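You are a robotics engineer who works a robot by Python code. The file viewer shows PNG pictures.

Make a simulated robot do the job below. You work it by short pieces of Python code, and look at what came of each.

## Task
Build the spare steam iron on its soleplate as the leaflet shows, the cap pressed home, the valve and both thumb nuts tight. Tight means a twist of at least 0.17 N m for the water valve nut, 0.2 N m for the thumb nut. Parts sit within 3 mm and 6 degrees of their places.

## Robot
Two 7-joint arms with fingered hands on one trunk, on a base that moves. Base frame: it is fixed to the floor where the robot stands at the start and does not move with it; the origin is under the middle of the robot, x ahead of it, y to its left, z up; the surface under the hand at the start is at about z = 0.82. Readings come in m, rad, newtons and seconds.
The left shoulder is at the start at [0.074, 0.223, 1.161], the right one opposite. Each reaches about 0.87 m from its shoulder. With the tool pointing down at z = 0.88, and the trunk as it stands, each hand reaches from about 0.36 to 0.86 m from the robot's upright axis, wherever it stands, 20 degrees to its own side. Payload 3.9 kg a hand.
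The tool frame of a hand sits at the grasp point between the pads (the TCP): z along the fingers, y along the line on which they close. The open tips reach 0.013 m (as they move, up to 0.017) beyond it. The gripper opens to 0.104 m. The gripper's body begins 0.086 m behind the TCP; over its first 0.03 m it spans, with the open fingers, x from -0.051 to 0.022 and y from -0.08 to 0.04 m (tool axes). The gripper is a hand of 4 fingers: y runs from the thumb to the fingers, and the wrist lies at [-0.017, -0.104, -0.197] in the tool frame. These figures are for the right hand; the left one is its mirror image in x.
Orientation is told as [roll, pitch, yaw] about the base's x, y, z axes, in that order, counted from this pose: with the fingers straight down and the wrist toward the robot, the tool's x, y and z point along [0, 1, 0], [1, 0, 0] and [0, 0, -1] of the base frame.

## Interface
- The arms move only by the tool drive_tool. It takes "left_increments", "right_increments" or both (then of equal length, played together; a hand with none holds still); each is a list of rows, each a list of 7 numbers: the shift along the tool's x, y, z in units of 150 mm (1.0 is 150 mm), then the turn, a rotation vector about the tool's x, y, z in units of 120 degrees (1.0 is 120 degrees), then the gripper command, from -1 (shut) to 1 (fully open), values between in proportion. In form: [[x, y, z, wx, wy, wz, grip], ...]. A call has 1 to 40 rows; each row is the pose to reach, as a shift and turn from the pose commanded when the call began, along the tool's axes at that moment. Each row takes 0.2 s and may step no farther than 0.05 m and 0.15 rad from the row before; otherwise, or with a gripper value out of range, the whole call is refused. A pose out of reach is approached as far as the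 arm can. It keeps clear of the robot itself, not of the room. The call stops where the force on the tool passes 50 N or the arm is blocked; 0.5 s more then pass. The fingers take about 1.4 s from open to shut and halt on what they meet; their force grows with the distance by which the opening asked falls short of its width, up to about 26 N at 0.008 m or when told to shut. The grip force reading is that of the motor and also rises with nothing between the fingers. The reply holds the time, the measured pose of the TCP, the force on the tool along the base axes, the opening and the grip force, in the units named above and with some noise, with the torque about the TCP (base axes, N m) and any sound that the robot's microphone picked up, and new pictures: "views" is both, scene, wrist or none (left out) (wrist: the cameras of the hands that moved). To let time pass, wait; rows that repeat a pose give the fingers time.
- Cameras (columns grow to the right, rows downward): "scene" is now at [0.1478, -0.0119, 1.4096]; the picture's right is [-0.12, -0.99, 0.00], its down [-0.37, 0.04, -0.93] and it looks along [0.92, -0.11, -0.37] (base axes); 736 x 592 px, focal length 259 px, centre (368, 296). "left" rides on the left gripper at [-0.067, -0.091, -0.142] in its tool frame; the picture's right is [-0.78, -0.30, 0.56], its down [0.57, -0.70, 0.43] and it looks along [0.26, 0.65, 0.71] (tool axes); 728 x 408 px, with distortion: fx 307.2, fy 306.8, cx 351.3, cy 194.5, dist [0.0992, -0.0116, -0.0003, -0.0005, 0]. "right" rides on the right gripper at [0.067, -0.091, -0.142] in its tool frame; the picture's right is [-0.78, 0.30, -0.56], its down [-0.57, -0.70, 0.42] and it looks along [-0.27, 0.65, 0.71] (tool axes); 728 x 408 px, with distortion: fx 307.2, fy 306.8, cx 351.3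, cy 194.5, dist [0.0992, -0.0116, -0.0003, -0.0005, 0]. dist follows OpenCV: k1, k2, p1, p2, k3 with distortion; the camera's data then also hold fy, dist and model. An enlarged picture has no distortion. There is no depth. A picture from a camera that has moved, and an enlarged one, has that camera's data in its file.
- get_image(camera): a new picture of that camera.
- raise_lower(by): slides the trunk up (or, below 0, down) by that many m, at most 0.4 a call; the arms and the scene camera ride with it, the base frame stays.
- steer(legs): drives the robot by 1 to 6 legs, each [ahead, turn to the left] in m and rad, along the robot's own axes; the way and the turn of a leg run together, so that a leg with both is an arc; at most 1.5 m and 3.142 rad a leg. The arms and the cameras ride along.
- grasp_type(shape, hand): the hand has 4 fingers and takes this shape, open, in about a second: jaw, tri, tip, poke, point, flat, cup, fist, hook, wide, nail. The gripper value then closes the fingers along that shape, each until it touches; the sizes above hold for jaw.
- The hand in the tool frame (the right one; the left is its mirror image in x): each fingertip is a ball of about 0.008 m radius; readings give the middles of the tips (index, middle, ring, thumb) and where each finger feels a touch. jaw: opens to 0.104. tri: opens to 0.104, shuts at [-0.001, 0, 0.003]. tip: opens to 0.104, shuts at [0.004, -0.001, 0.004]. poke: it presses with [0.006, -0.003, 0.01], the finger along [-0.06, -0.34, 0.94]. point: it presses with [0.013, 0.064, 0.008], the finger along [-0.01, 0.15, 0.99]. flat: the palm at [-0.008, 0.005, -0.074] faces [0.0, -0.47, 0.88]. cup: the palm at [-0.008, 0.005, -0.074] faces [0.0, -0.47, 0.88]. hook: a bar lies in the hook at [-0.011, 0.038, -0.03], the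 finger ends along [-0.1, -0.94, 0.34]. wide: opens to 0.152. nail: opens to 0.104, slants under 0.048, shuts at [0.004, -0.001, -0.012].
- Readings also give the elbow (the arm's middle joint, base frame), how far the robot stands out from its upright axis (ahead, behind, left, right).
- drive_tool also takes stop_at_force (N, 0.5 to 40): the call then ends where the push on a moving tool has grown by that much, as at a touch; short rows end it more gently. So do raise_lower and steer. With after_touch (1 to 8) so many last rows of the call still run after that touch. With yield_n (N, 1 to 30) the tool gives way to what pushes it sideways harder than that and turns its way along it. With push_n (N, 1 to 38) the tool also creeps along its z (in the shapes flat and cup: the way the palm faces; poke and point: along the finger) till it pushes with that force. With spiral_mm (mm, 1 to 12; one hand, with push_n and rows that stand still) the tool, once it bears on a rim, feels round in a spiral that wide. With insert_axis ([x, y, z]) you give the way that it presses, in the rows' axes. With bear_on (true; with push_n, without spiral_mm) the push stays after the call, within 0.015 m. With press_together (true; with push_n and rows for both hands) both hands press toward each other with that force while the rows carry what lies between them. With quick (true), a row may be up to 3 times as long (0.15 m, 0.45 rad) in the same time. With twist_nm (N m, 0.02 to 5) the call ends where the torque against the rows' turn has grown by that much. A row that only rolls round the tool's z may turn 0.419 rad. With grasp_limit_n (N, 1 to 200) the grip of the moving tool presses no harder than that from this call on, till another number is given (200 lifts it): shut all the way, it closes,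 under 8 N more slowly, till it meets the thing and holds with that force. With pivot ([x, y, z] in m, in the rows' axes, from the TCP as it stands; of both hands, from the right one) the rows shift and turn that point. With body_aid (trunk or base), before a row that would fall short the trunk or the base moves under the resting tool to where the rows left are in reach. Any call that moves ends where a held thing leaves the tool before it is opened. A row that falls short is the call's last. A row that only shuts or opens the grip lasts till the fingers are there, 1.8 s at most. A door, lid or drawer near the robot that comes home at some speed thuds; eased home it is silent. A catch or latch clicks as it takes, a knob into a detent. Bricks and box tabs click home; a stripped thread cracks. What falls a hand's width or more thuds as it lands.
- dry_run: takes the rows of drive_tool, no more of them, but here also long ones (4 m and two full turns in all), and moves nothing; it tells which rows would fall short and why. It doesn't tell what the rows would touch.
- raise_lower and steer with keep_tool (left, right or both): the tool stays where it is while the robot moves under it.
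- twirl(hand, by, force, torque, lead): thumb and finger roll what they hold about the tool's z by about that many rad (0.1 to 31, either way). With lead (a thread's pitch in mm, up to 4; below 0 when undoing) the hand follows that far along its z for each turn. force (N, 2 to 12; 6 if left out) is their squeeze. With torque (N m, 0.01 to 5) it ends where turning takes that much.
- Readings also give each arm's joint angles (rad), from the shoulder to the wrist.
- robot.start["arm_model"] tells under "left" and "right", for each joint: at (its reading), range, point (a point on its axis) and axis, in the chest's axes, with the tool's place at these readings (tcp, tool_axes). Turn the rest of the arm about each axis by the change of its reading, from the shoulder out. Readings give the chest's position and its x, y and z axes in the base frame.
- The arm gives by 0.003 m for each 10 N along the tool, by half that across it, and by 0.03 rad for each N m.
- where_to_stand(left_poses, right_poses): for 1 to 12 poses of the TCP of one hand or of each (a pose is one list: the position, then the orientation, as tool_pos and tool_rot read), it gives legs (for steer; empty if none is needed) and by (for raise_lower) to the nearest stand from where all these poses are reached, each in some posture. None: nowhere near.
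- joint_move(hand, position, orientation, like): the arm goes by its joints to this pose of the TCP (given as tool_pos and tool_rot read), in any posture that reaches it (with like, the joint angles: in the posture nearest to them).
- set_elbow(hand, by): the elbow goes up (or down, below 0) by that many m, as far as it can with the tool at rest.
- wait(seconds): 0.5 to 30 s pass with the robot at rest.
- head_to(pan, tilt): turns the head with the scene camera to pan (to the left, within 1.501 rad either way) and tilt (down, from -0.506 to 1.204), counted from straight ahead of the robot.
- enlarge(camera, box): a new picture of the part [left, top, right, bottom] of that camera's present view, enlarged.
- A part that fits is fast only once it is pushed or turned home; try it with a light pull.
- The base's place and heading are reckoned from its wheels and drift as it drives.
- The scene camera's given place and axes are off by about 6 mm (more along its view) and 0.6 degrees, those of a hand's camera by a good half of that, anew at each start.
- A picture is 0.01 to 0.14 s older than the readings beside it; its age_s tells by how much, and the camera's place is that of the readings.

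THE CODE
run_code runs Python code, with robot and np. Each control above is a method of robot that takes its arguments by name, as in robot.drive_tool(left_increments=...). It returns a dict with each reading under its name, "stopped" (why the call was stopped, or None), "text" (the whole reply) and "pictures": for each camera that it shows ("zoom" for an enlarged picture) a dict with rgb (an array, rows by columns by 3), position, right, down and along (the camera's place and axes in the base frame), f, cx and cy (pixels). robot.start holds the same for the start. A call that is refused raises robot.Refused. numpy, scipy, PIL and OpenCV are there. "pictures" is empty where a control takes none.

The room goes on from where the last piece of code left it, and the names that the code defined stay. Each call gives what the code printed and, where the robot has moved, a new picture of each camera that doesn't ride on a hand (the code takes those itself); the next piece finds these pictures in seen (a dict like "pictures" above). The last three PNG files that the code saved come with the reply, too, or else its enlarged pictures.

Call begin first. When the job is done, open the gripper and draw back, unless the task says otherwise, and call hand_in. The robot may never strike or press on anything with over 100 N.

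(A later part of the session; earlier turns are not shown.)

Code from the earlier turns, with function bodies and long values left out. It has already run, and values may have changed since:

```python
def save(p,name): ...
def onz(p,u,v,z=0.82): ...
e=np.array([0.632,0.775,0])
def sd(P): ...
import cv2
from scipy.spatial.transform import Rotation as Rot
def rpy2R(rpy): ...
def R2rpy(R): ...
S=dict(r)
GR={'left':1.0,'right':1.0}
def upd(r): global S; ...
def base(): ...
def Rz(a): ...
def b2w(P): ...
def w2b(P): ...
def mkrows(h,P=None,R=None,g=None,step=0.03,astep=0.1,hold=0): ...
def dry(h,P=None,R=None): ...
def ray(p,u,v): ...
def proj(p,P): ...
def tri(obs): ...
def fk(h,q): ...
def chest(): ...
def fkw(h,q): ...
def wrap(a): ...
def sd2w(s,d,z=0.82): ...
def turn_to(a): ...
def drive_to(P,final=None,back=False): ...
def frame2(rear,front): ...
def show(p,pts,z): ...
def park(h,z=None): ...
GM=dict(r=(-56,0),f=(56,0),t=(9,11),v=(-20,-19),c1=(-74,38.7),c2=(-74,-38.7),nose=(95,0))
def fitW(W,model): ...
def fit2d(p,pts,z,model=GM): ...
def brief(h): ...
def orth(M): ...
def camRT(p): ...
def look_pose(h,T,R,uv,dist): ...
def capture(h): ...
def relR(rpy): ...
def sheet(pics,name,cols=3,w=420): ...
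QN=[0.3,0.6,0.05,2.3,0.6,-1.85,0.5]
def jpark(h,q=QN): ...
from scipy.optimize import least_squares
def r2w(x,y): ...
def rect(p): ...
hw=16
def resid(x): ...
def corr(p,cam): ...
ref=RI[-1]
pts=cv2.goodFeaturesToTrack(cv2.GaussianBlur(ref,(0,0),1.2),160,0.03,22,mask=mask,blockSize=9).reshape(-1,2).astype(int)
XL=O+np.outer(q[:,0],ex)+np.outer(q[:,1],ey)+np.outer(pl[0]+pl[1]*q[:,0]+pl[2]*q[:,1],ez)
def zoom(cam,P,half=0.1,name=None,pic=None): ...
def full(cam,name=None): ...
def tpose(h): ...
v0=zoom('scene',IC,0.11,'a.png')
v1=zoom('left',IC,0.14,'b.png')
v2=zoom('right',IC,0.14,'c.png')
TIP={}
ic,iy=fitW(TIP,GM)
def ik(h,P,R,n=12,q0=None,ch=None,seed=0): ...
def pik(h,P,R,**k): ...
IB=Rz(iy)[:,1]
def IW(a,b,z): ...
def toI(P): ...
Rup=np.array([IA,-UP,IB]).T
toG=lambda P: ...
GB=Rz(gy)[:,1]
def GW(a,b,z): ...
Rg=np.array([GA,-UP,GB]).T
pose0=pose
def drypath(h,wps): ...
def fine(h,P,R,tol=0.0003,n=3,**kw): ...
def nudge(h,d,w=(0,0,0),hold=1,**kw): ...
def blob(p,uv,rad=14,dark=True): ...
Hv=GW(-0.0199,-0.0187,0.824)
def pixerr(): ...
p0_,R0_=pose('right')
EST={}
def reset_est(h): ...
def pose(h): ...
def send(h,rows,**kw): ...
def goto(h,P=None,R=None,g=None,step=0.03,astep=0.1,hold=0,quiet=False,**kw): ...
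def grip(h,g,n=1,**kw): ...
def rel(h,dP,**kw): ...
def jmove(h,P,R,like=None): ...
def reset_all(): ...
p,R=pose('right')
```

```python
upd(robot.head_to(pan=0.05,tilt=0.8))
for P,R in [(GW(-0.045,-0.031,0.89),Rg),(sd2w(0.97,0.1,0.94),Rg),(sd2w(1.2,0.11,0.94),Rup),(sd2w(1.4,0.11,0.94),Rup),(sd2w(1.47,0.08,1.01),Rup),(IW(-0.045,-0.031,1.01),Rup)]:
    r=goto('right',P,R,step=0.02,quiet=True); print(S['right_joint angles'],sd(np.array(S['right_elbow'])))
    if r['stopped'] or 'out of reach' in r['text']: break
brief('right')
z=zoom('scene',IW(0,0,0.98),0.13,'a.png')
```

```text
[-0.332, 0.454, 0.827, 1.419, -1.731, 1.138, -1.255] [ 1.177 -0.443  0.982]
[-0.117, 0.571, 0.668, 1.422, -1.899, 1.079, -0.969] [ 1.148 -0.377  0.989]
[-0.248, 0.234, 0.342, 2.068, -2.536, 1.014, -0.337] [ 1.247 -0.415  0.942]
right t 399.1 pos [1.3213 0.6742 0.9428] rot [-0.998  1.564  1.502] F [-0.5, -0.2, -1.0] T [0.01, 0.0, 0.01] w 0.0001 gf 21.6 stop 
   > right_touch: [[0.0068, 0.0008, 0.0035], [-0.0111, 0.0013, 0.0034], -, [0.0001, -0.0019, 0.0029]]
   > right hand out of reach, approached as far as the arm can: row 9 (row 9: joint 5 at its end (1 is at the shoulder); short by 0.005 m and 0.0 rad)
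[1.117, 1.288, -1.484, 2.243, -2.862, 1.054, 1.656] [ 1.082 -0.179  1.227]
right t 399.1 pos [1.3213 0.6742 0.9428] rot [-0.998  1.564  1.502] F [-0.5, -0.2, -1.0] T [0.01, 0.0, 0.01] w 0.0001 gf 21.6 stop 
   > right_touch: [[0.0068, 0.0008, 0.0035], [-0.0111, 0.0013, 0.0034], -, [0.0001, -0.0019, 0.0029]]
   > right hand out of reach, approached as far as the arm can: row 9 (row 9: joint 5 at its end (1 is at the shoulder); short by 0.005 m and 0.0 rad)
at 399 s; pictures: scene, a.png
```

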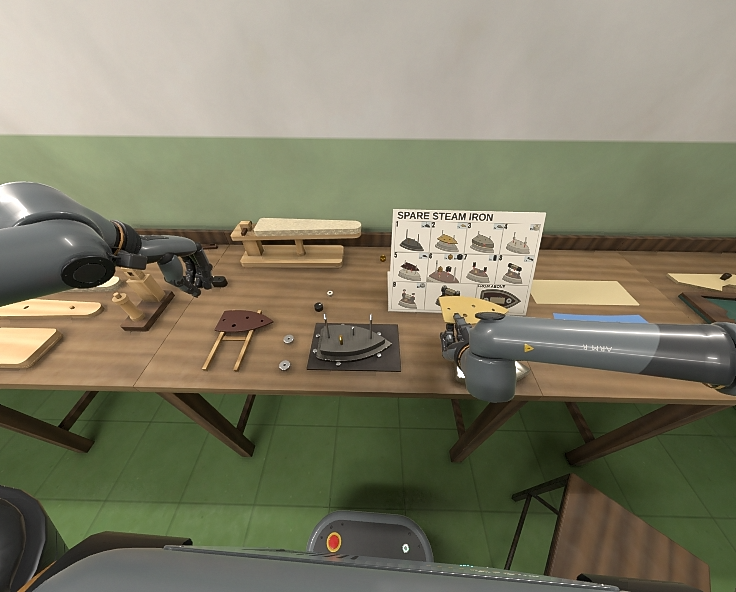

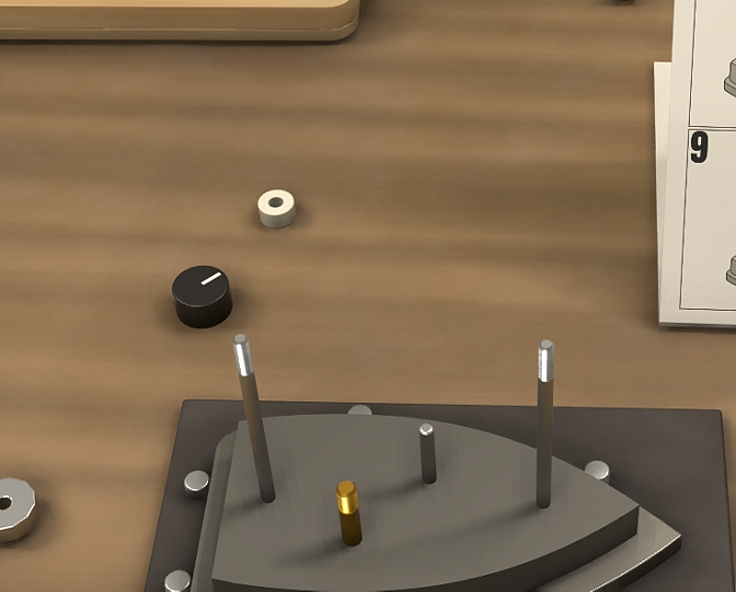

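```python
reset_est('right')
r=drypath('right',[(sd2w(1.47,0.08,1.01),Rup),(IW(-0.045,-0.031,1.01),Rup),(IW(-0.045,-0.031,0.885),Rup),(IW(-0.045,-0.1,0.885),Rup)])
if 'every row' in r['text']:
  for P,R in [(sd2w(1.47,0.08,1.01),Rup),(IW(-0.045,-0.031,1.01),Rup)]:
    r=goto('right',P,R,step=0.02,quiet=True); print(S['right_joint angles'],sd(np.array(S['right_elbow'])))
    if r['stopped'] or 'out of reach' in r['text']: break
brief('right')
z=zoom('scene',IW(0,0,0.98),0.13,'a.png'); w=full('right','b.png')
```

```text
every row is in reach
right fingertips at the last pose, as now bent (base frame): [[1.428, 0.975, 0.877], [1.438, 0.99, 0.877], [1.396, 1.045, 0.889], [1.431, 0.982, 0.891]]
[1.236, 0.97, -1.347, 2.283, -2.693, 1.463, 1.642] [ 1.154 -0.115  1.209]
[1.545, 0.276, -1.464, 1.747, -2.545, 1.581, 1.808] [ 1.358 -0.054  1.224]
right t 404.2 pos [1.4841 0.94   1.0085] rot [ 0.877  1.571 -2.909] F [-0.9, -0.8, -1.2] T [0.02, 0.01, 0.0] w 0.0001 gf 22.5 stop 
   > right_touch: [[0.0066, 0.0003, 0.0025], [-0.0111, 0.0009, 0.0027], -, [-0.0006, -0.0024, 0.003]]
at 404 s; pictures: scene, a.png, b.png
```

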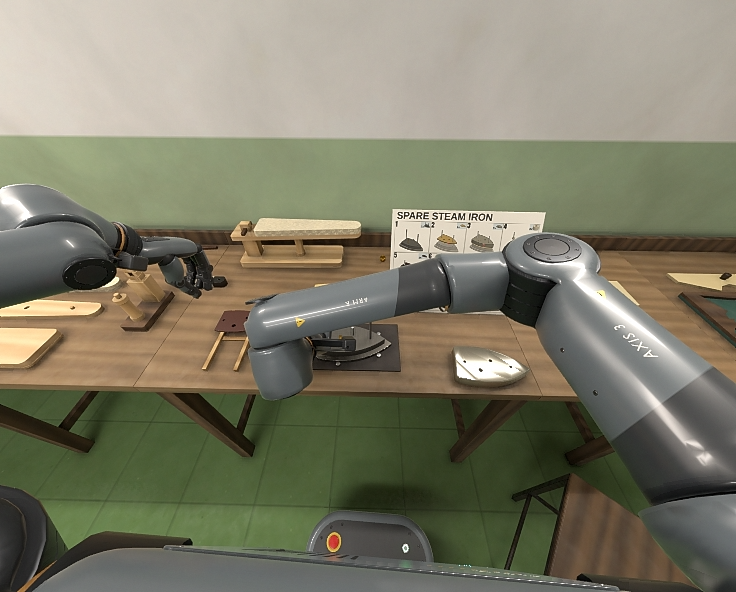

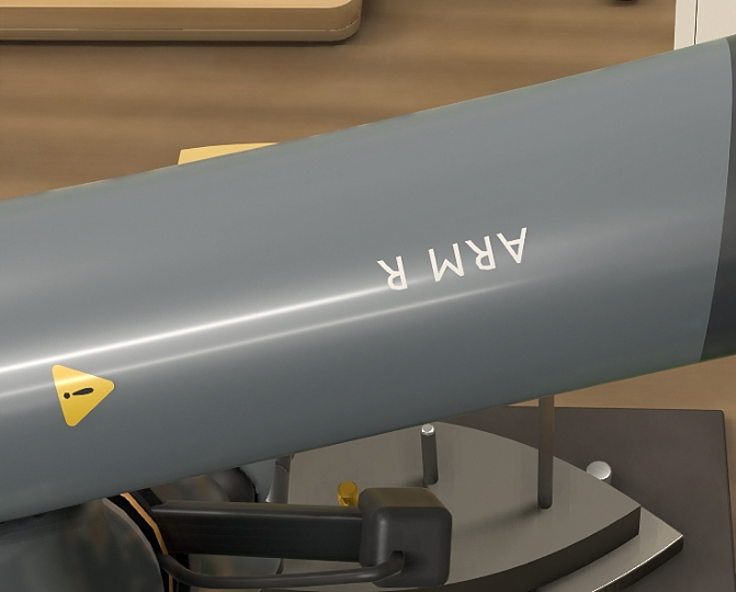

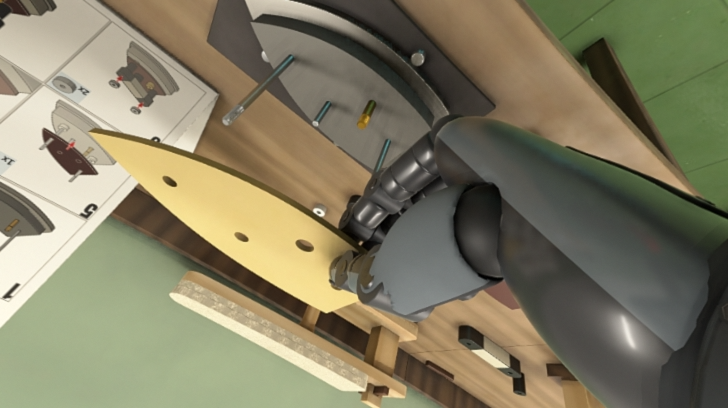

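```python
goto('right',IW(-0.045,-0.031,0.99),Rup,step=0.01)
Tv=IW(0,0,0.975)
R=relR([0,-0.25,-1.45]); P=look_pose('left',Tv,R,(520,190),0.29); print(sd(P))
goto('left',P,R); print(S['left_joint angles'])
va=zoom('left',Tv,0.13,'a.png'); vb=zoom('right',Tv,0.14,'b.png')
```

```text
right t 405.0 pos [1.4847 0.9405 0.9901] rot [ 1.323  1.57  -2.462] F [0.7, -0.5, 0.3] T [0.01, 0.02, 0.04] w 0.0001 gf 22.2 stop 
   > right_touch: [[0.007, 0.0009, 0.0028], [-0.0113, 0.0012, 0.0026], -, [0.0006, -0.0025, 0.0038]]
[1.696 0.205 1.079]
left t 408.1 pos [1.6099 0.874  1.0818] rot [ 1.00e-03 -2.50e-01 -2.14e+00] F [-0.3, -0.7, -0.8] T [-0.01, 0.0, -0.03] w 0.0033 gf 0.0 stop 
[1.337, 1.114, -1.119, 1.354, 2.37, -1.147, -1.065]
at 408 s; pictures: scene, a.png, b.png
```

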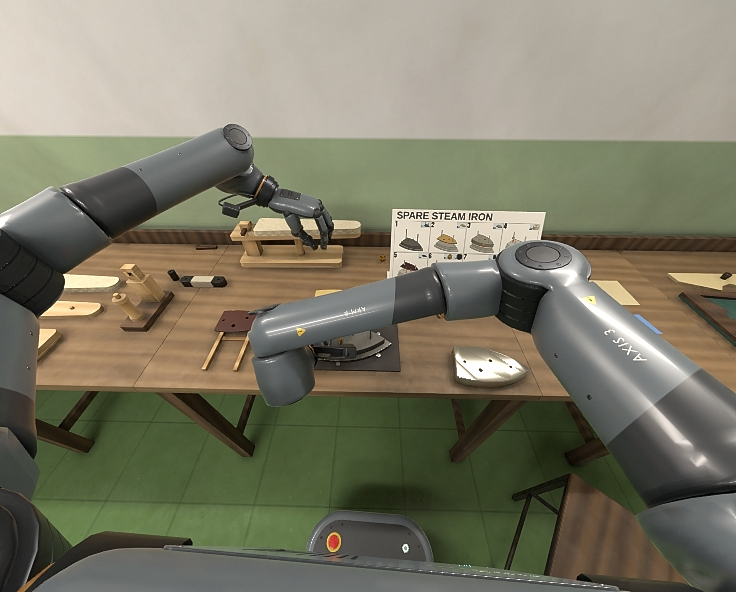

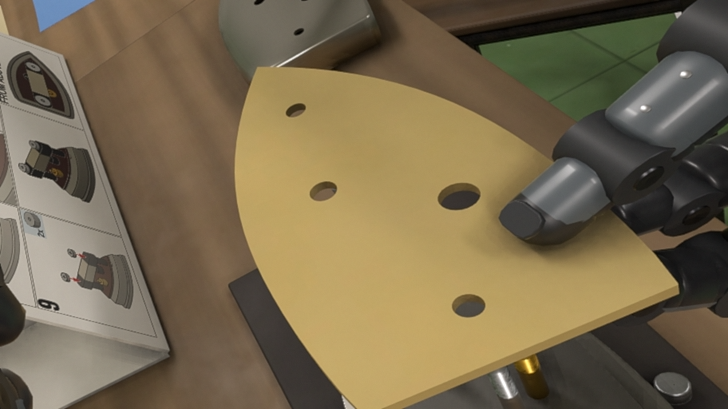

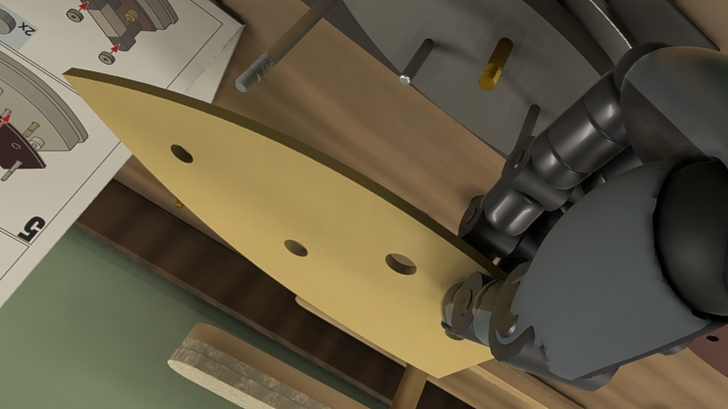

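```python
LM={'tip_'+k:v for k,v in TIP.items()}
for k,o in dict(pinFN=[(v0,638,494),(v1,517,154)],pinN=[(v0,288,582),(v1,629,372),(v2,96,212)],pinF=[(v1,272,356),(v2,418,231)],matRF=[(v0,85,236),(v2,399,127)]).items():
    LM[k],res=tri(o); print(k,toI(LM[k]).round(4),res)
zp=LM['pinN'][2]; zm=LM['matRF'][2]
LM.update(pinRF=onz(v0,104,345,zp),pinRN=onz(v0,81,481,zp),pinFF=onz(v0,631,305,zp),matFN=onz(v1,626,61,zm),matFF=onz(v1,303,129,zm),matRN=onz(v2,51,70,zm))
REFB=cv2.GaussianBlur(ref,(0,0),1.0); LPTS=pts.copy(); LX=XL.copy()
def leafobs(p,sr=9):
    im=cv2.GaussianBlur(rect(p),(0,0),1.0); L=[]
    for j,(x,y) in enumerate(LPTS):
        t=REFB[y-hw:y+hw+1,x-hw:x+hw+1]; w=im[y-hw-sr:y+hw+sr+1,x-hw-sr:x+hw+sr+1]
        if w.max()==0: continue
        m=cv2.matchTemplate(w,t,cv2.TM_CCOEFF_NORMED); _,mx,_,(a,b)=cv2.minMaxLoc(m)
        if mx<0.94 or not(0<a<2*sr and 0<b<2*sr): continue
        dx=(m[b,a-1]-m[b,a+1])/(2*(m[b,a-1]-2*m[b,a]+m[b,a+1])); dy=(m[b-1,a]-m[b+1,a])/(2*(m[b-1,a]-2*m[b,a]+m[b+1,a]))
        L.append((LX[j],proj(p,r2w(np.array(x+a-sr+dx),np.array(y+b-sr+dy)))))
    return L
def shiftcam(p,y):
    R,T=camRT(p); R2=Rot.from_rotvec(y[:3]).as_matrix()@R; q=dict(p); q.update(position=T+y[3:],right=R2[:,0],down=R2[:,1],along=R2[:,2]); return q
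def solve(views,model,P0,Ro0,leaf=True,tiltprior=0.1):
    # views: (pic,{landmark:uv},{modelpoint:uv}); model points in mm (a,b[,z])
    M={k:np.r_[np.array(v,float),np.zeros(3-len(v))]/1000 for k,v in model.items()}
    LO=[leafobs(v[0]) if leaf else [] for v in views]
    def f(x,verbose=False):
        Ro=Rot.from_rotvec(x[:3]).as_matrix()@Ro0; Po=P0+x[3:6]; out=[x[:3]/tiltprior,x[3:6]/0.05]
        for i,(p,lm,mp) in enumerate(views):
            y=x[6+6*i:12+6*i]; q=shiftcam(p,y); out+=[y[:3]/0.003,y[3:]/0.0012]
            for k,uv in lm.items():
                d=proj(q,LM[k])-uv; out.append(d/0.8)
                if verbose: print('  v%d'%i,k,d.round(1),end='')
            for k,uv in mp.items():
                d=proj(q,Po+Ro@M[k])-uv; out.append(d/0.8)
                if verbose: print('  v%d'%i,k,d.round(1),end='')
            if len(LO[i])>2:
                d=(proj(q,np.array([a for a,b in LO[i]]))-np.array([b for a,b in LO[i]])); out.append(d.ravel()/np.sqrt(len(d)/2))
                if verbose: print('  leaf',len(d),d.mean(0).round(1),end='')
            if verbose: print('\n     cam',(y*1000).round(1))
        return np.concatenate(out)
    s_=least_squares(f,np.zeros(6+6*len(views)),x_scale=0.001,loss='soft_l1',f_scale=1.5); f(s_.x,True)
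    Ro=Rot.from_rotvec(s_.x[:3]).as_matrix()@Ro0; Po=P0+s_.x[3:6]
    sig=np.sqrt(np.diag(np.linalg.inv(s_.jac.T@s_.jac)))[:6]
    print('pos in iron frame mm',(toI(Po)*1000).round(2),'rot mrad (a,b,z)',(Rz(-iy)@Rot.from_matrix(Ro@Rz(-iy)).as_rotvec()*1000).round(1),'sig',(sig*1000).round(2))
    solve.cams=[shiftcam(v[0],s_.x[6+6*i:12+6*i]) for i,v in enumerate(views)]
    return Po,Ro
GM.update(c1=(-73.9,39.1),c2=(-73.9,-39.1),nose=(95.5,0))
Po,Ro=solve([(va,dict(pinN=(672,385),matFF=(229,285)),dict(f=(295.5,110),t=(323.5,191),v=(459,196.5),r=(468.5,305.5),nose=(256,66),c2=(678,285))),
             (vb,dict(tip_f=(241.5,86),tip_t=(405,80),tip_v=(488,82.5)),dict(f=(182,153.5),t=(296,248),v=(401,264),nose=(63,75),c1=(438,378)))],GM,IW(0,0,0.992),Rz(iy))
```

```text
pinFN [ 0.0785 -0.0355  0.834 ] [0.0003, 0.0003]
pinN [-0.0265 -0.0625  0.8342] [0.0006, 0.0004, 0.0003]
pinF [-0.025   0.0632  0.832 ] [0.0002, 0.0002]
matRF [-0.1077  0.0765  0.8244] [0.0003, 0.0003]
  v0 pinN [ 0.3 -0.5]  v0 matFF [-1.7 -1. ]  v0 f [ 0.  -0.3]  v0 t [-0.8 -0.2]  v0 v [-1.4  0.3]  v0 r [0.  0.4]  v0 nose [1.7 0.8]  v0 c2 [ 0.6 -0.2]  leaf 30 [0.6 0.4]
     cam [ 1.6  2.5 -1.  -0.1 -0.2  0.3]
  v1 tip_f [ 0.4 -0.2]  v1 tip_t [ 0.1 -1.1]  v1 tip_v [-2.6  1.8]  v1 f [-0.2  0.1]  v1 t [0.1 0. ]  v1 v [ 0.1 -0.1]  v1 nose [-0.5 -0.2]  v1 c1 [0.4 0.1]  leaf 6 [0.6 0.1]
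     cam [ 1.4  0.8  0.7 -1.1 -1.  -0.5]
pos in iron frame mm [-1.7900e+00  6.1000e-01  9.9346e+02] rot mrad (a,b,z) [44.4 17.8 -0.1] sig [4.71 5.87 2.34 0.3  0.29 0.36]
at 408 s; pictures: none, as the robot has not moved
```

```python
np.set_printoptions(suppress=True,linewidth=150)
def place(h,Po,Ro,Pt,Rt,**kw):
    p,R=pose(h); dR=Rt@Ro.T
    return goto(h,Pt+dR@(p-Po),dR@R,**kw)
RI_=Rz(iy)
place('right',Po,Ro,IW(0,0,0.966),RI_,step=0.005,hold=1)
va=zoom('left',IW(0,0,0.96),0.13,'a.png'); vb=zoom('right',IW(0.01,0,0.955),0.14,'b.png')
```

```text
right t 409.7 pos [1.4831 0.9393 0.9648] rot [0.439 1.524 2.936] F [-0.2, -0.8, -0.2] T [0.02, -0.01, 0.02] w 0.0001 gf 21.8 stop 
   > right_touch: [[0.0062, 0.0005, 0.0023], [-0.0101, 0.0013, 0.0027], -, [0.0, -0.003, 0.003]]
at 410 s; pictures: scene, a.png, b.png
```

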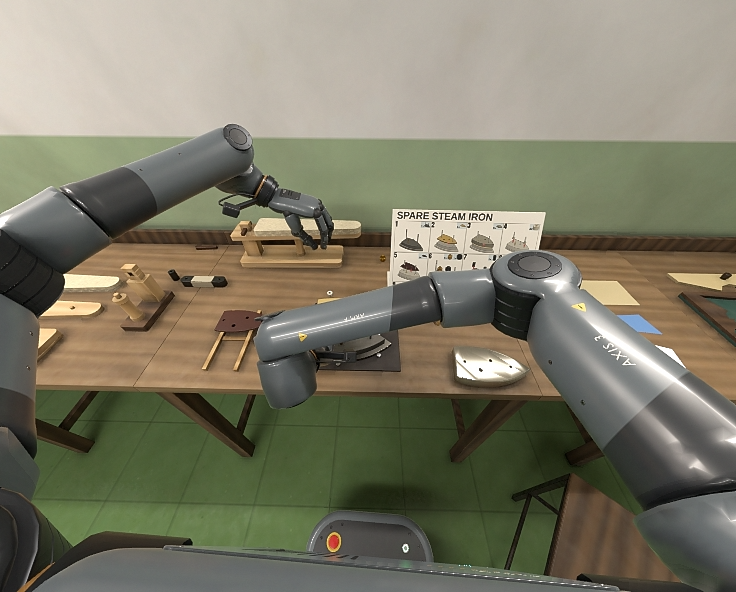

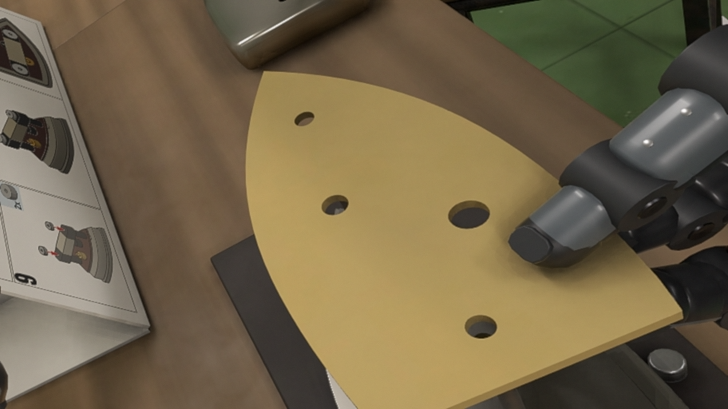

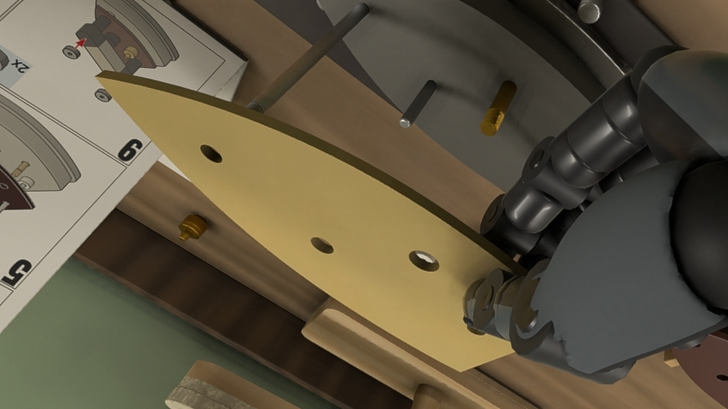

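```python
Po,Ro=solve([(va,dict(pinN=(667,360),matFF=(210.5,256.5)),dict(f=(304.5,119),t=(335,205),v=(469,214.5),r=(481,326.5),nose=(263,70.5),c2=(682,311))),
             (vb,dict(tip_t=(405,124),tip_v=(489,129),pinFN=(588,14)),dict(f=(211.5,153.5),t=(322,245),v=(424,260.5),nose=(95,77),c1=(461,372)))],GM,IW(0,0,0.966),Rz(iy))
```

```text
v0 pinN [0.2 0.1]  v0 matFF [-0.5  0.5]  v0 f [-0.6 -0.8]  v0 t [-0.2 -0.5]  v0 v [-1.2  0.3]  v0 r [0.7 0.4]  v0 nose [0.6 0.3]  v0 c2 [ 0.1 -0.3]  leaf 22 [ 0.6 -0.1]
     cam [ 2.7 -1.  -0.5  0.4 -0.   0.7]
  v1 tip_t [ 1.1 -0.4]  v1 tip_v [-0.8  1.9]  v1 pinFN [-207.7 -115.9]  v1 f [-0.3 -0.1]  v1 t [0.3 0.3]  v1 v [ 0.5 -0.1]  v1 nose [ 0.2 -0.1]  v1 c1 [-0.4 -0.2]  leaf 6 [0.5 0.5]
     cam [-1.6  6.9  3.4 -1.4 -0.5 -0.2]
pos in iron frame mm [ -0.51  -0.34 966.25] rot mrad (a,b,z) [ 2.9 -4.3  1.2] sig [5.22 6.85 2.28 0.32 0.29 0.4 ]
at 410 s; pictures: none, as the robot has not moved
```

```python
Po,Ro=solve([(va,dict(pinN=(667,360),matFF=(210.5,256.5)),dict(f=(304.5,119),t=(335,205),v=(469,214.5),r=(481,326.5),nose=(263,70.5),c2=(682,311))),
             (vb,dict(tip_t=(405,124),tip_v=(489,129),pinN=(588,14)),dict(f=(211.5,153.5),t=(322,245),v=(424,260.5),nose=(95,77),c1=(461,372)))],GM,IW(0,0,0.966),Rz(iy))
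place('right',Po,Ro,IW(0,0,0.9635),RI_,step=0.005,quiet=True)
r=rel('right',[0,0,-0.016],step=0.002,stop_at_force=1.5)
va=zoom('left',IW(0,0,0.95),0.13,'a.png'); vb=zoom('right',IW(0.01,0,0.945),0.14,'b.png')
```

```text
v0 pinN [ 0.  -0.1]  v0 matFF [-0.7  0.5]  v0 f [-0.4 -0.7]  v0 t [-0.3 -0.5]  v0 v [-1.2  0.3]  v0 r [0.4 0.3]  v0 nose [1.  0.6]  v0 c2 [ 0.4 -0.2]  leaf 22 [ 0.5 -0.1]
     cam [ 1.9 -1.2 -0.3  0.2  0.3  0.3]
  v1 tip_t [ 0.2 -1.3]  v1 tip_v [-1.8  0.8]  v1 pinN [ 1.4 -0.6]  v1 f [-0.4 -0. ]  v1 t [0.2 0.2]  v1 v [ 0.3 -0.1]  v1 nose [0.2 0.1]  v1 c1 [-0.4 -0.3]  leaf 6 [0.  0.5]
     cam [-0.2  2.7  1.6 -1.6  0.1 -0.5]
pos in iron frame mm [ -0.8   -0.45 966.33] rot mrad (a,b,z) [ 5.1 -0.7  0.1] sig [5.11 6.47 2.26 0.3  0.28 0.38]
right t 412.5 pos [1.4827 0.9378 0.9452] rot [0.36  1.517 2.857] F [-0.3, 0.2, 0.2] T [0.04, -0.02, -0.03] w 0.0001 gf 21.9 stop 
   > right_touch: [[0.0074, 0.0011, 0.0033], [-0.0112, 0.0011, 0.0023], -, [0.0001, -0.0028, 0.0024]]
at 413 s; pictures: scene, a.png, b.png
```

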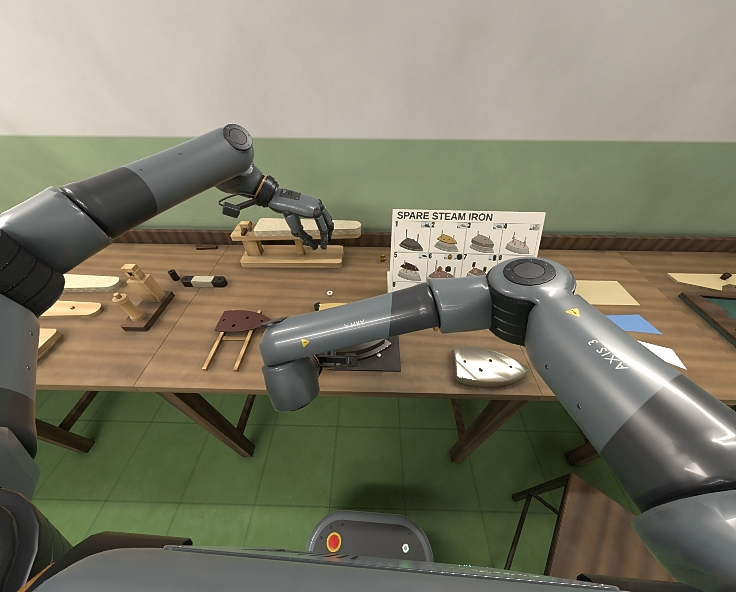

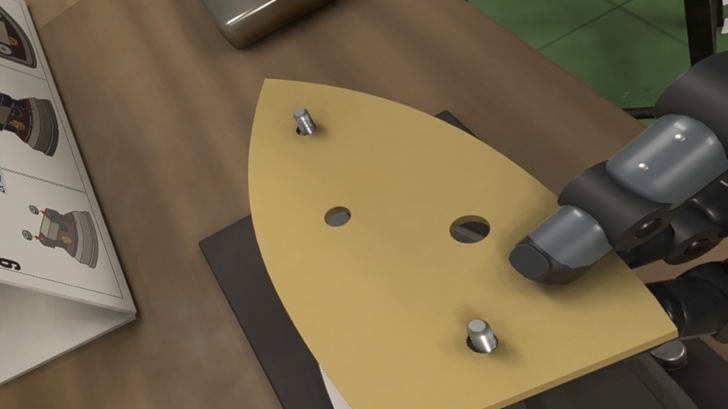

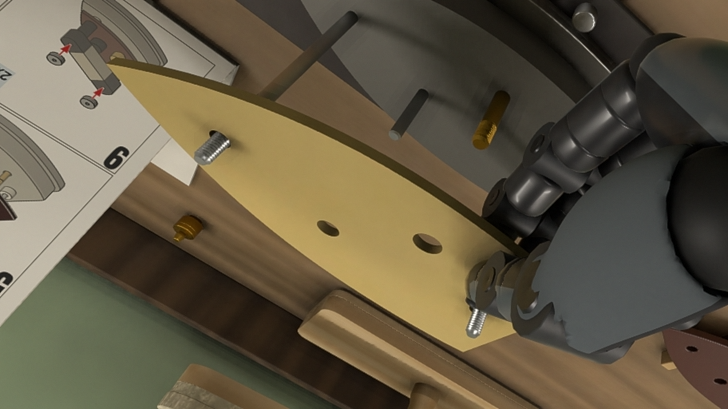

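```python
r=rel('right',[0,0,-0.064],step=0.004,stop_at_force=2.5); print(S['right_joint angles'])
va=zoom('left',IW(0,0,0.89),0.13,'a.png'); vb=zoom('right',IW(0.01,0,0.885),0.14,'b.png')
```

```text
right t 416.3 pos [1.4805 0.9387 0.8903] rot [0.356 1.515 2.854] F [0.0, 0.2, -0.3] T [0.01, 0.01, 0.0] w 0.0001 gf 22.4 stop stopped in row 16 (right hand): the force on the tool changed by as much as was asked; the
   > right_touch: [[0.0076, 0.0013, 0.0026], [-0.0112, 0.0005, 0.0036], -, [-0.0002, -0.0025, 0.0035]]
[1.375, 0.159, -1.621, 1.566, -2.681, 1.456, 1.868]
at 416 s; pictures: scene, a.png, b.png
```

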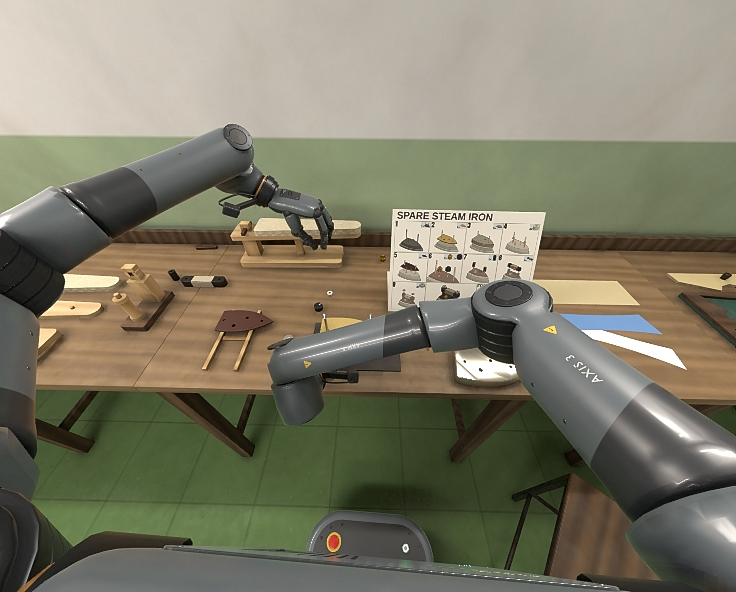

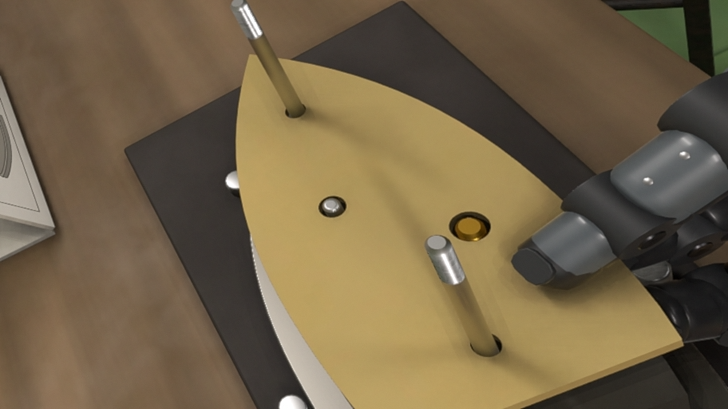

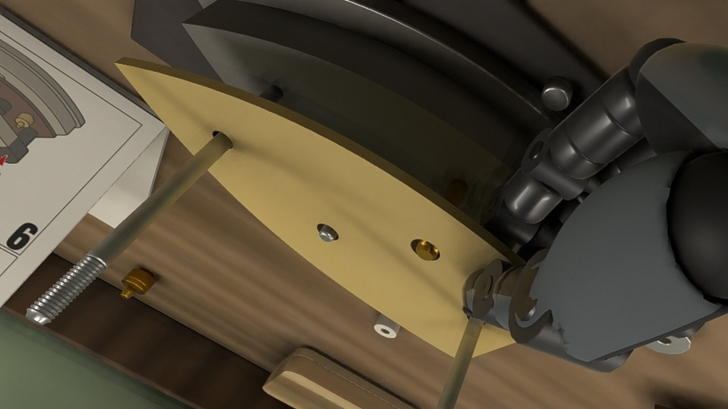

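```python
p,R=pose('right')
goto('right',p+[0,0,0.003],R,g=-0.82,hold=4)
va=zoom('left',IW(0,0,0.88),0.13,'a.png')
goto('right',pose('right')[0]-IB*0.045,R,step=0.004,stop_at_force=4)
va=zoom('left',IW(0,0,0.87),0.13,'b.png'); vb=zoom('right',IW(0.01,0,0.87),0.14,'c.png')
```

```text
right t 417.8 pos [1.4819 0.9385 0.8934] rot [0.358 1.517 2.854] F [0.4, 0.0, 2.3] T [0.01, 0.0, -0.03] w 0.0079 gf 0.1 stop 
   > right_mean force: [-0.1, 0.19, 0.38]
   > right_touch: [-, [-0.0113, 0.0362, -0.0073], -, -]
right t 420.7 pos [1.4442 0.9658 0.8943] rot [0.369 1.516 2.869] F [0.3, 0.3, 0.2] T [0.0, 0.01, 0.0] w 0.0101 gf 0.1 stop
at 421 s; pictures: scene, a.png, b.png, c.png
```

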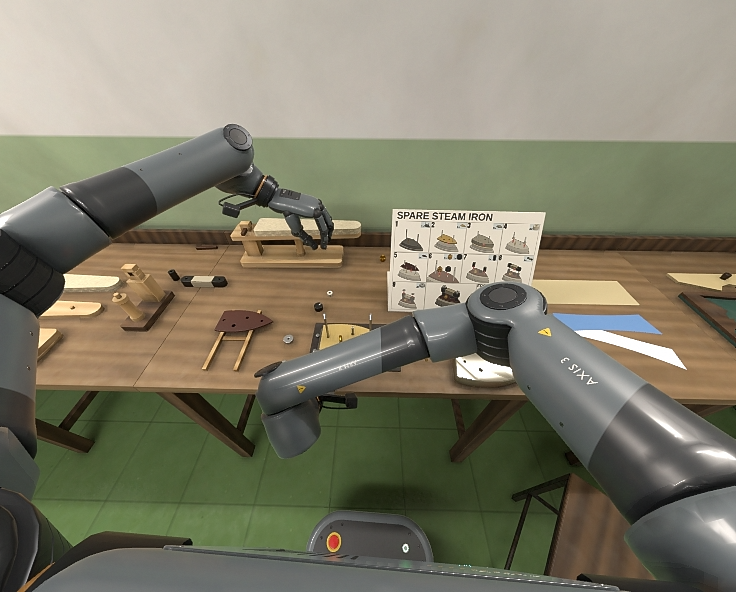

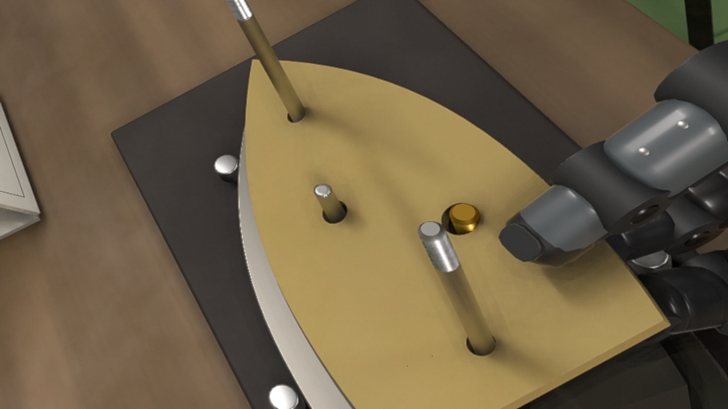

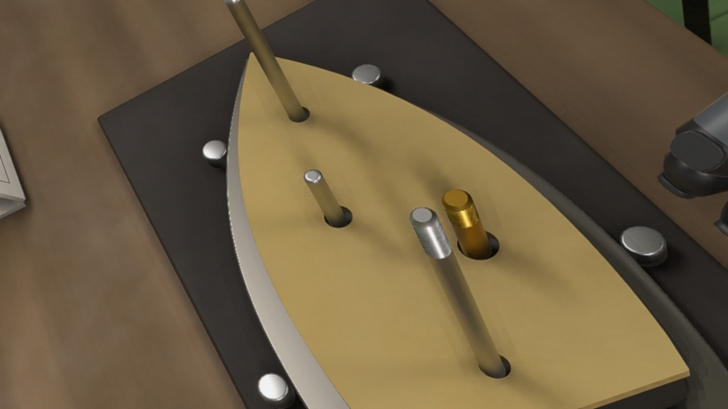

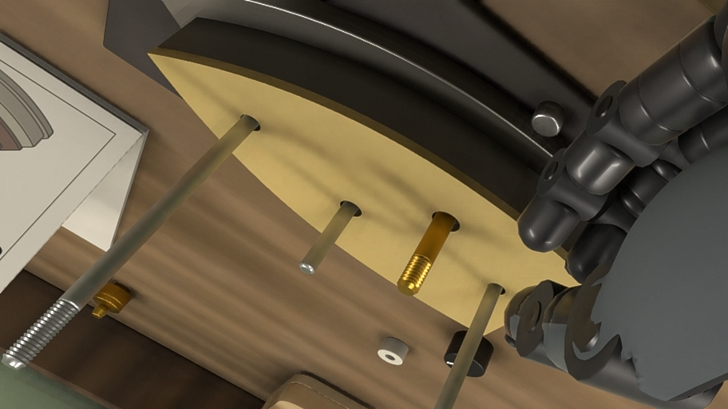

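```python
Po,Ro=solve([(va,dict(pinN=(644,241),matFF=(98,120),tip_r=(422,215),tip_t=(313,176),tip_v=(456,198)),dict(t=(338.5,216),v=(478,245),r=(494,367),nose=(250,52),c2=(689,374))),
             (vb,dict(tip_t=(307,269),tip_f=(12,363),pinN=(545,124)),dict(f=(250,123),t=(350,209),v=(446,222),nose=(148,53)))],GM,IW(0,0,0.862),Rz(iy))
p,R=pose('right')
goto('right',p+[0,0,0.1],R,quiet=True)
goto('right',sd2w(1.42,0.08,1.08),R,quiet=True); print(S['right_joint angles'])
o=pik('right',sd2w(1.27,0.08,1.1),relR([0,0,0]),q0=QN,n=4)
```

```text
v0 pinN [ 0.1 -0.2]  v0 matFF [-0.6 -1.6]  v0 tip_r [ 1.3 -0.4]  v0 tip_t [-0.2  0.8]  v0 tip_v [-1.1  0.7]  v0 t [-0.4  0.2]  v0 v [-0.5  1. ]  v0 r [-0.   0.1]  v0 nose [ 3.3 -0. ]  v0 c2 [ 0.2 -1. ]
     cam [-3.1 -1.2 -0.9 -0.3  1.5 -0.6]
  v1 tip_t [ 0.2 -2. ]  v1 tip_f [-0.3  0. ]  v1 pinN [0.4 0.8]  v1 f [ 0.1 -0.2]  v1 t [0.  0.4]  v1 v [ 0.  -0.5]  v1 nose [-0.4  0.5]
     cam [ 0.7  0.8 -2.  -2.  -0.   0.1]
pos in iron frame mm [ -0.93  -0.65 862.79] rot mrad (a,b,z) [ 21.6  -0.2 -13.6] sig [ 8.3  12.18  3.34  0.21  0.18  0.32]
[1.616, 1.278, -1.504, 2.379, -2.334, 1.26, 1.604]
  margin 0.47 [ 1.05  1.79 -0.88  2.05 -1.66  1.04 -2.46] elbow [ 1.047 -0.297  1.31 ]
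  margin 0.14 [ 0.42  1.61 -0.27  2.38  1.18 -1.24  1.  ] elbow [ 1.037 -0.297  1.246]
  margin 0.03 [ 2.58 -0.29  2.54  2.03 -1.42 -0.99 -1.19] elbow [ 1.53  -0.197  1.403]
at 424 s; pictures: scene
```

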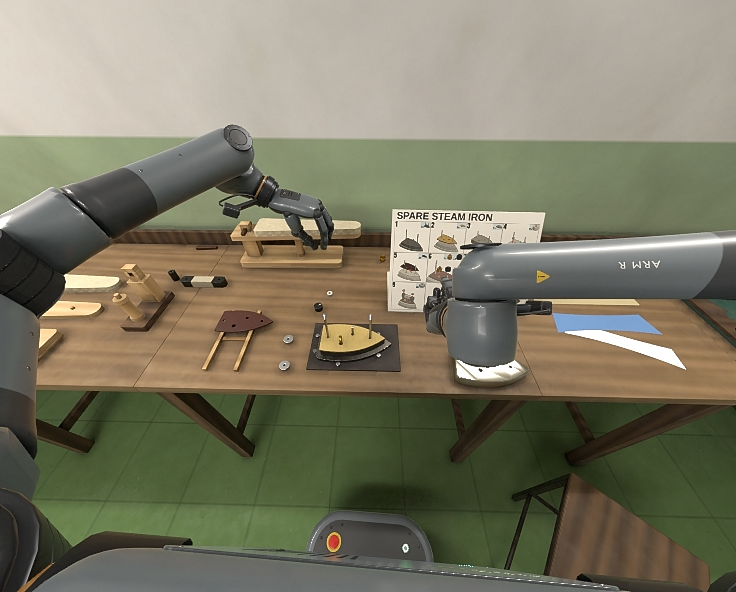

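```python
def jsim(h,q1,n=9):
    q0=np.array(S[h+'_joint angles'])
    for t in np.linspace(0,1,n):
        p,R,pts=fkw(h,q0+(np.array(q1)-q0)*t); print(' ',round(t,2),'tcp',sd(p),'wrist',sd(pts[5]),'elbow',sd(pts[3]))
jsim('right',[0.3,0.9,0.0,2.3,0.8,-1.65,0.65])
```

```text
0.0 tcp [1.421 0.081 1.079] wrist [ 1.432 -0.11   1.194] elbow [ 1.115 -0.158  1.318]
  0.12 tcp [1.538 0.002 1.057] wrist [ 1.449 -0.127  1.217] elbow [ 1.114 -0.149  1.288]
  0.25 tcp [ 1.63  -0.065  1.127] wrist [ 1.455 -0.132  1.248] elbow [ 1.113 -0.145  1.254]
  0.38 tcp [ 1.662 -0.072  1.253] wrist [ 1.447 -0.125  1.281] elbow [ 1.11  -0.148  1.219]
  0.5 tcp [ 1.617 -0.008  1.361] wrist [ 1.424 -0.106  1.309] elbow [ 1.107 -0.157  1.184]
  0.62 tcp [1.517 0.09  1.391] wrist [ 1.387 -0.079  1.325] elbow [ 1.104 -0.173  1.149]
  0.75 tcp [1.401 0.164 1.326] wrist [ 1.339 -0.051  1.325] elbow [ 1.102 -0.195  1.117]
  0.88 tcp [1.31  0.167 1.205] wrist [ 1.286 -0.029  1.309] elbow [ 1.1   -0.225  1.087]
  1.0 tcp [1.257 0.097 1.091] wrist [ 1.23  -0.018  1.281] elbow [ 1.099 -0.26   1.062]
at 424 s; pictures: none, as the robot has not moved
```

```python
LV1=pose('left')
goto('left',sd2w(1.92,0.12,1.1),relR([0,0,-0.8]),quiet=True)
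q=[0.3,0.9,0.0,2.3,0.8,-1.65,0.65]
try:
    jmove('right',sd2w(1.26,0.09,1.08),relR([0,0,0]),q)
except robot.Refused as ex_: print('refused',ex_)
```

```text
right t 431.1 pos [1.2437 0.6123 1.0801] rot [ 0.003 -0.002 -0.692] F [0.2, 0.1, -0.6] T [0.0, -0.01, 0.02] w 0.0101 gf 0.0 stop 
[0.321, 1.002, -0.077, 2.306, 0.838, -1.646, 0.721] [ 1.084 -0.263  1.082]
at 431 s; pictures: scene
```

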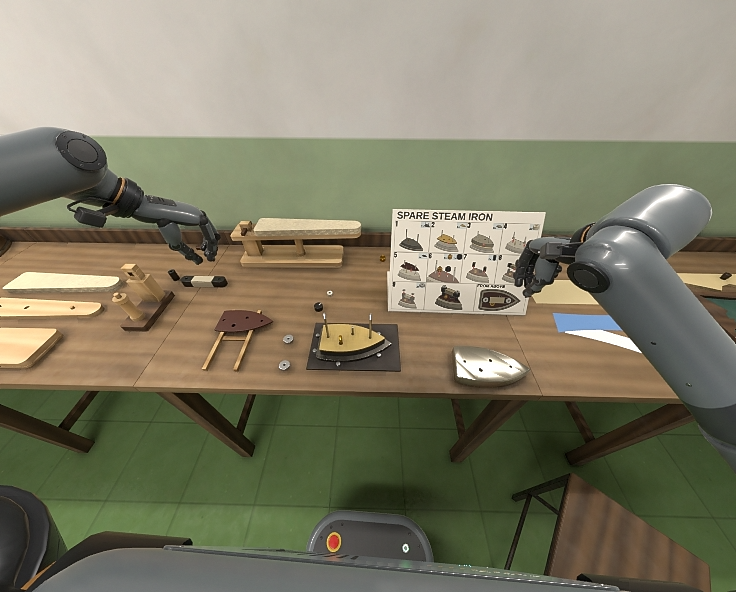

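```python
S0=onz(full('scene'),484,362,0.85); print(sd(S0))
sa=zoom('scene',S0,0.13,'a.png')
upd(robot.grasp_type(shape='wide',hand='right')); GR['right']=1
R=relR([0,0,0]); P=S0-e*0.075+[0,0,0.11]
goto('right',P,R,g=0.6)
sb=zoom('right',S0,0.14,'b.png')
```

```text
[1.276 0.056 0.85 ]
right t 433.5 pos [1.176  0.5893 0.9611] rot [ 0.003 -0.004 -0.692] F [0.7, -0.6, -0.4] T [-0.01, -0.02, 0.0] w 0.12 gf 0.0 stop
at 434 s; pictures: scene, a.png, b.png
```

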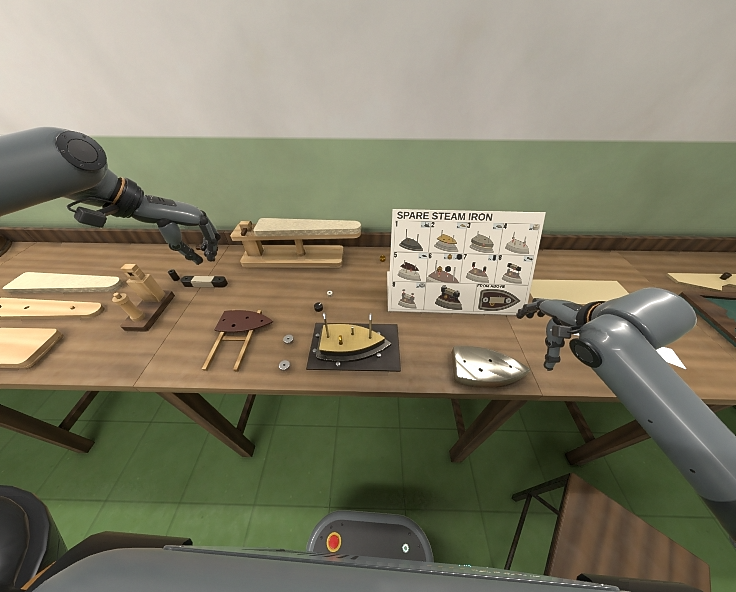

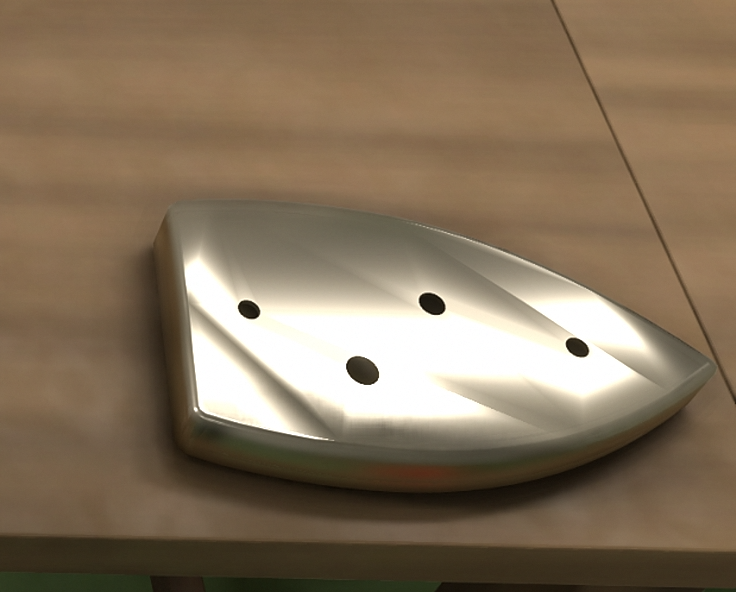

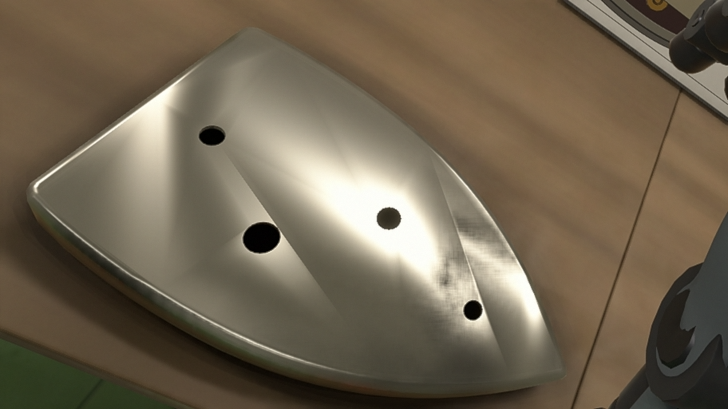

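```python
W={}
for k,a,b in [('r',(249,309),(212,135)),('t',(432,303.5),(388.5,218)),('v',(362.5,370),(261.5,237)),('f',(577,347.5),(473,310))]:
    W[k],res=tri([(sa,*a),(sb,*b)]); print(k,W[k].round(4),res)
sc,sy=fitW(W,GM)
Rs=rpy2R([0,0,sy+np.pi/2]); print(Rs[:,0]@Rz(sy)[:,0])
Ts=sc+Rz(sy)@[-0.014,0,0]
goto('right',[Ts[0],Ts[1],0.875],Rs,g=0.6,step=0.02)
sb=zoom('right',sc,0.14,'a.png')
```

```text
r [1.2561 0.6842 0.8493] [0.0001, 0.0001]
t [1.2194 0.6298 0.8496] [0.0001, 0.0001]
v [1.2176 0.6713 0.8495] [0.0, 0.0]
f [1.1792 0.6031 0.8492] [0.0001, 0.0001]
c [1.2176 0.6438] yaw -2.329 scale 0.9959 res mm [0.4 0.2 0.2 0.2]
-0.9999999999999999
right t 435.8 pos [1.2266 0.6531 0.8744] rot [-0.004  0.    -0.753] F [-0.7, -0.9, 0.3] T [-0.01, 0.05, -0.03] w 0.1219 gf 0.0 stop
at 436 s; pictures: scene, a.png
```

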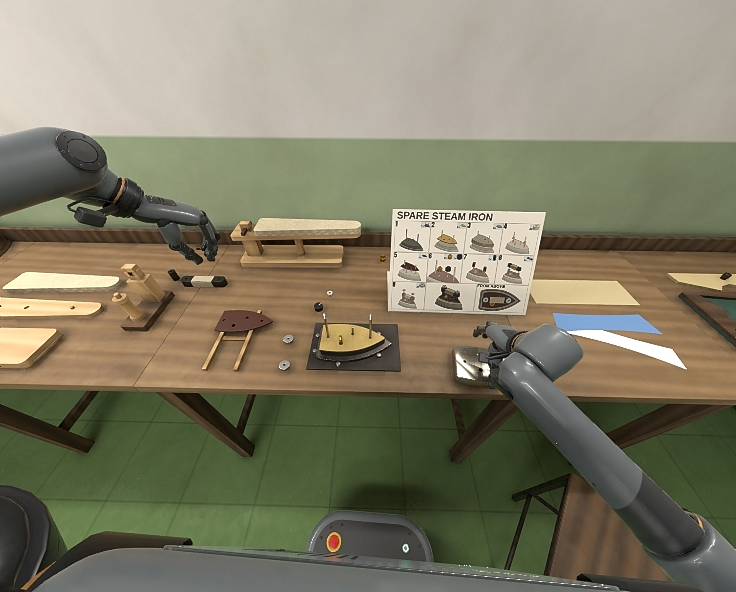

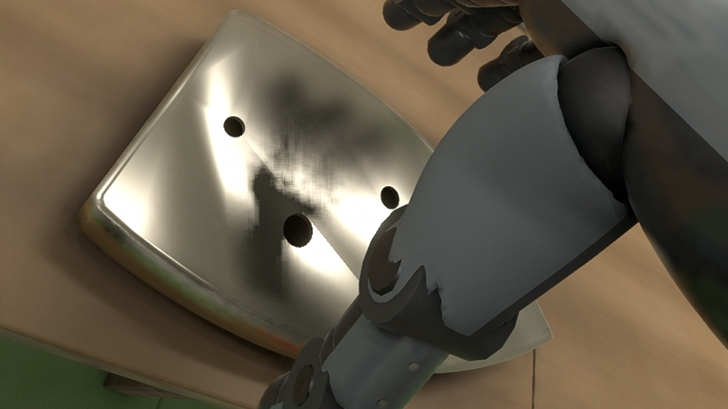

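```python
r=goto('right',[Ts[0],Ts[1],0.837],Rs,step=0.005,stop_at_force=3)
if not r['stopped']:
    grip('right',-1,2,grasp_limit_n=24); print(S['right_fingertips'])
    rel('right',[0,0,0.03],step=0.006)
    p,R=pose('right'); OFF=R.T@(sc+[0,0,0.03]-p); RO=R.T@Rz(sy)
    rel('right',[0,0,0.135],step=0.025,quiet=True)
    p,R=pose('right')
    place('right',p+R@OFF,R@RO,IW(0,0,1.015),RI_,step=0.025); print(S['right_joint angles'])
    za=zoom('scene',IW(0,0,0.98),0.14,'a.png'); zb=zoom('right',IW(-0.02,0,0.97),0.16,'b.png')
```

```text
right t 437.9 pos [1.2257 0.6535 0.836 ] rot [-0.003  0.004 -0.76 ] F [-0.6, 0.6, -0.3] T [0.01, 0.0, -0.03] w 0.1219 gf 0.0 stop 
right t 439.6 pos [1.2258 0.6536 0.8387] rot [-0.001  0.001 -0.763] F [-1.0, 0.6, 4.0] T [0.04, -0.1, -0.01] w 0.0959 gf 24.5 stop 
   > right_mean force: [0.0, -0.02, 0.65]
   > right_touch: [[0.0125, 0.0515, -0.0099], [-0.0116, 0.0492, 0.0041], [-0.0331, 0.0467, -0.0005], [-0.0004, -0.0487, -0.0097]]
[[0.0126, 0.0576, 0.0034], [-0.0111, 0.0552, 0.0037], [-0.0347, 0.0528, 0.0003], [-0.0009, -0.0557, 0.003]]
right t 441.2 pos [1.2262 0.6538 0.8667] rot [-0.003  0.004 -0.761] F [0.2, -0.3, -1.5] T [-0.01, 0.0, -0.04] w 0.0966 gf 24.2 stop 
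   > right_touch: [[0.0122, 0.0503, -0.008], [-0.0101, 0.0495, 0.0042], [-0.0315, 0.0462, 0.0008], [0.0005, -0.0487, -0.0066]]
right t 442.6 pos [1.2273 0.654  0.9471] rot [-0.005  0.003 -0.761] F [-0.3, 0.1, 0.7] T [-0.01, -0.01, -0.02] w 0.023 gf 24.0 stop stopped in row 5 (right hand): the held thing left the tool; the commanded pose is now the
right t 446.2 pos [1.4874 0.898  1.0019] rot [-0.001 -0.001 -0.648] F [0.2, 0.4, 0.1] T [-0.04, 0.0, 0.0] w 0.0001 gf 23.6 stop 
[0.878, 0.206, -0.949, 1.813, 0.265, -1.782, 1.197]
at 446 s; pictures: scene, a.png, b.png
```

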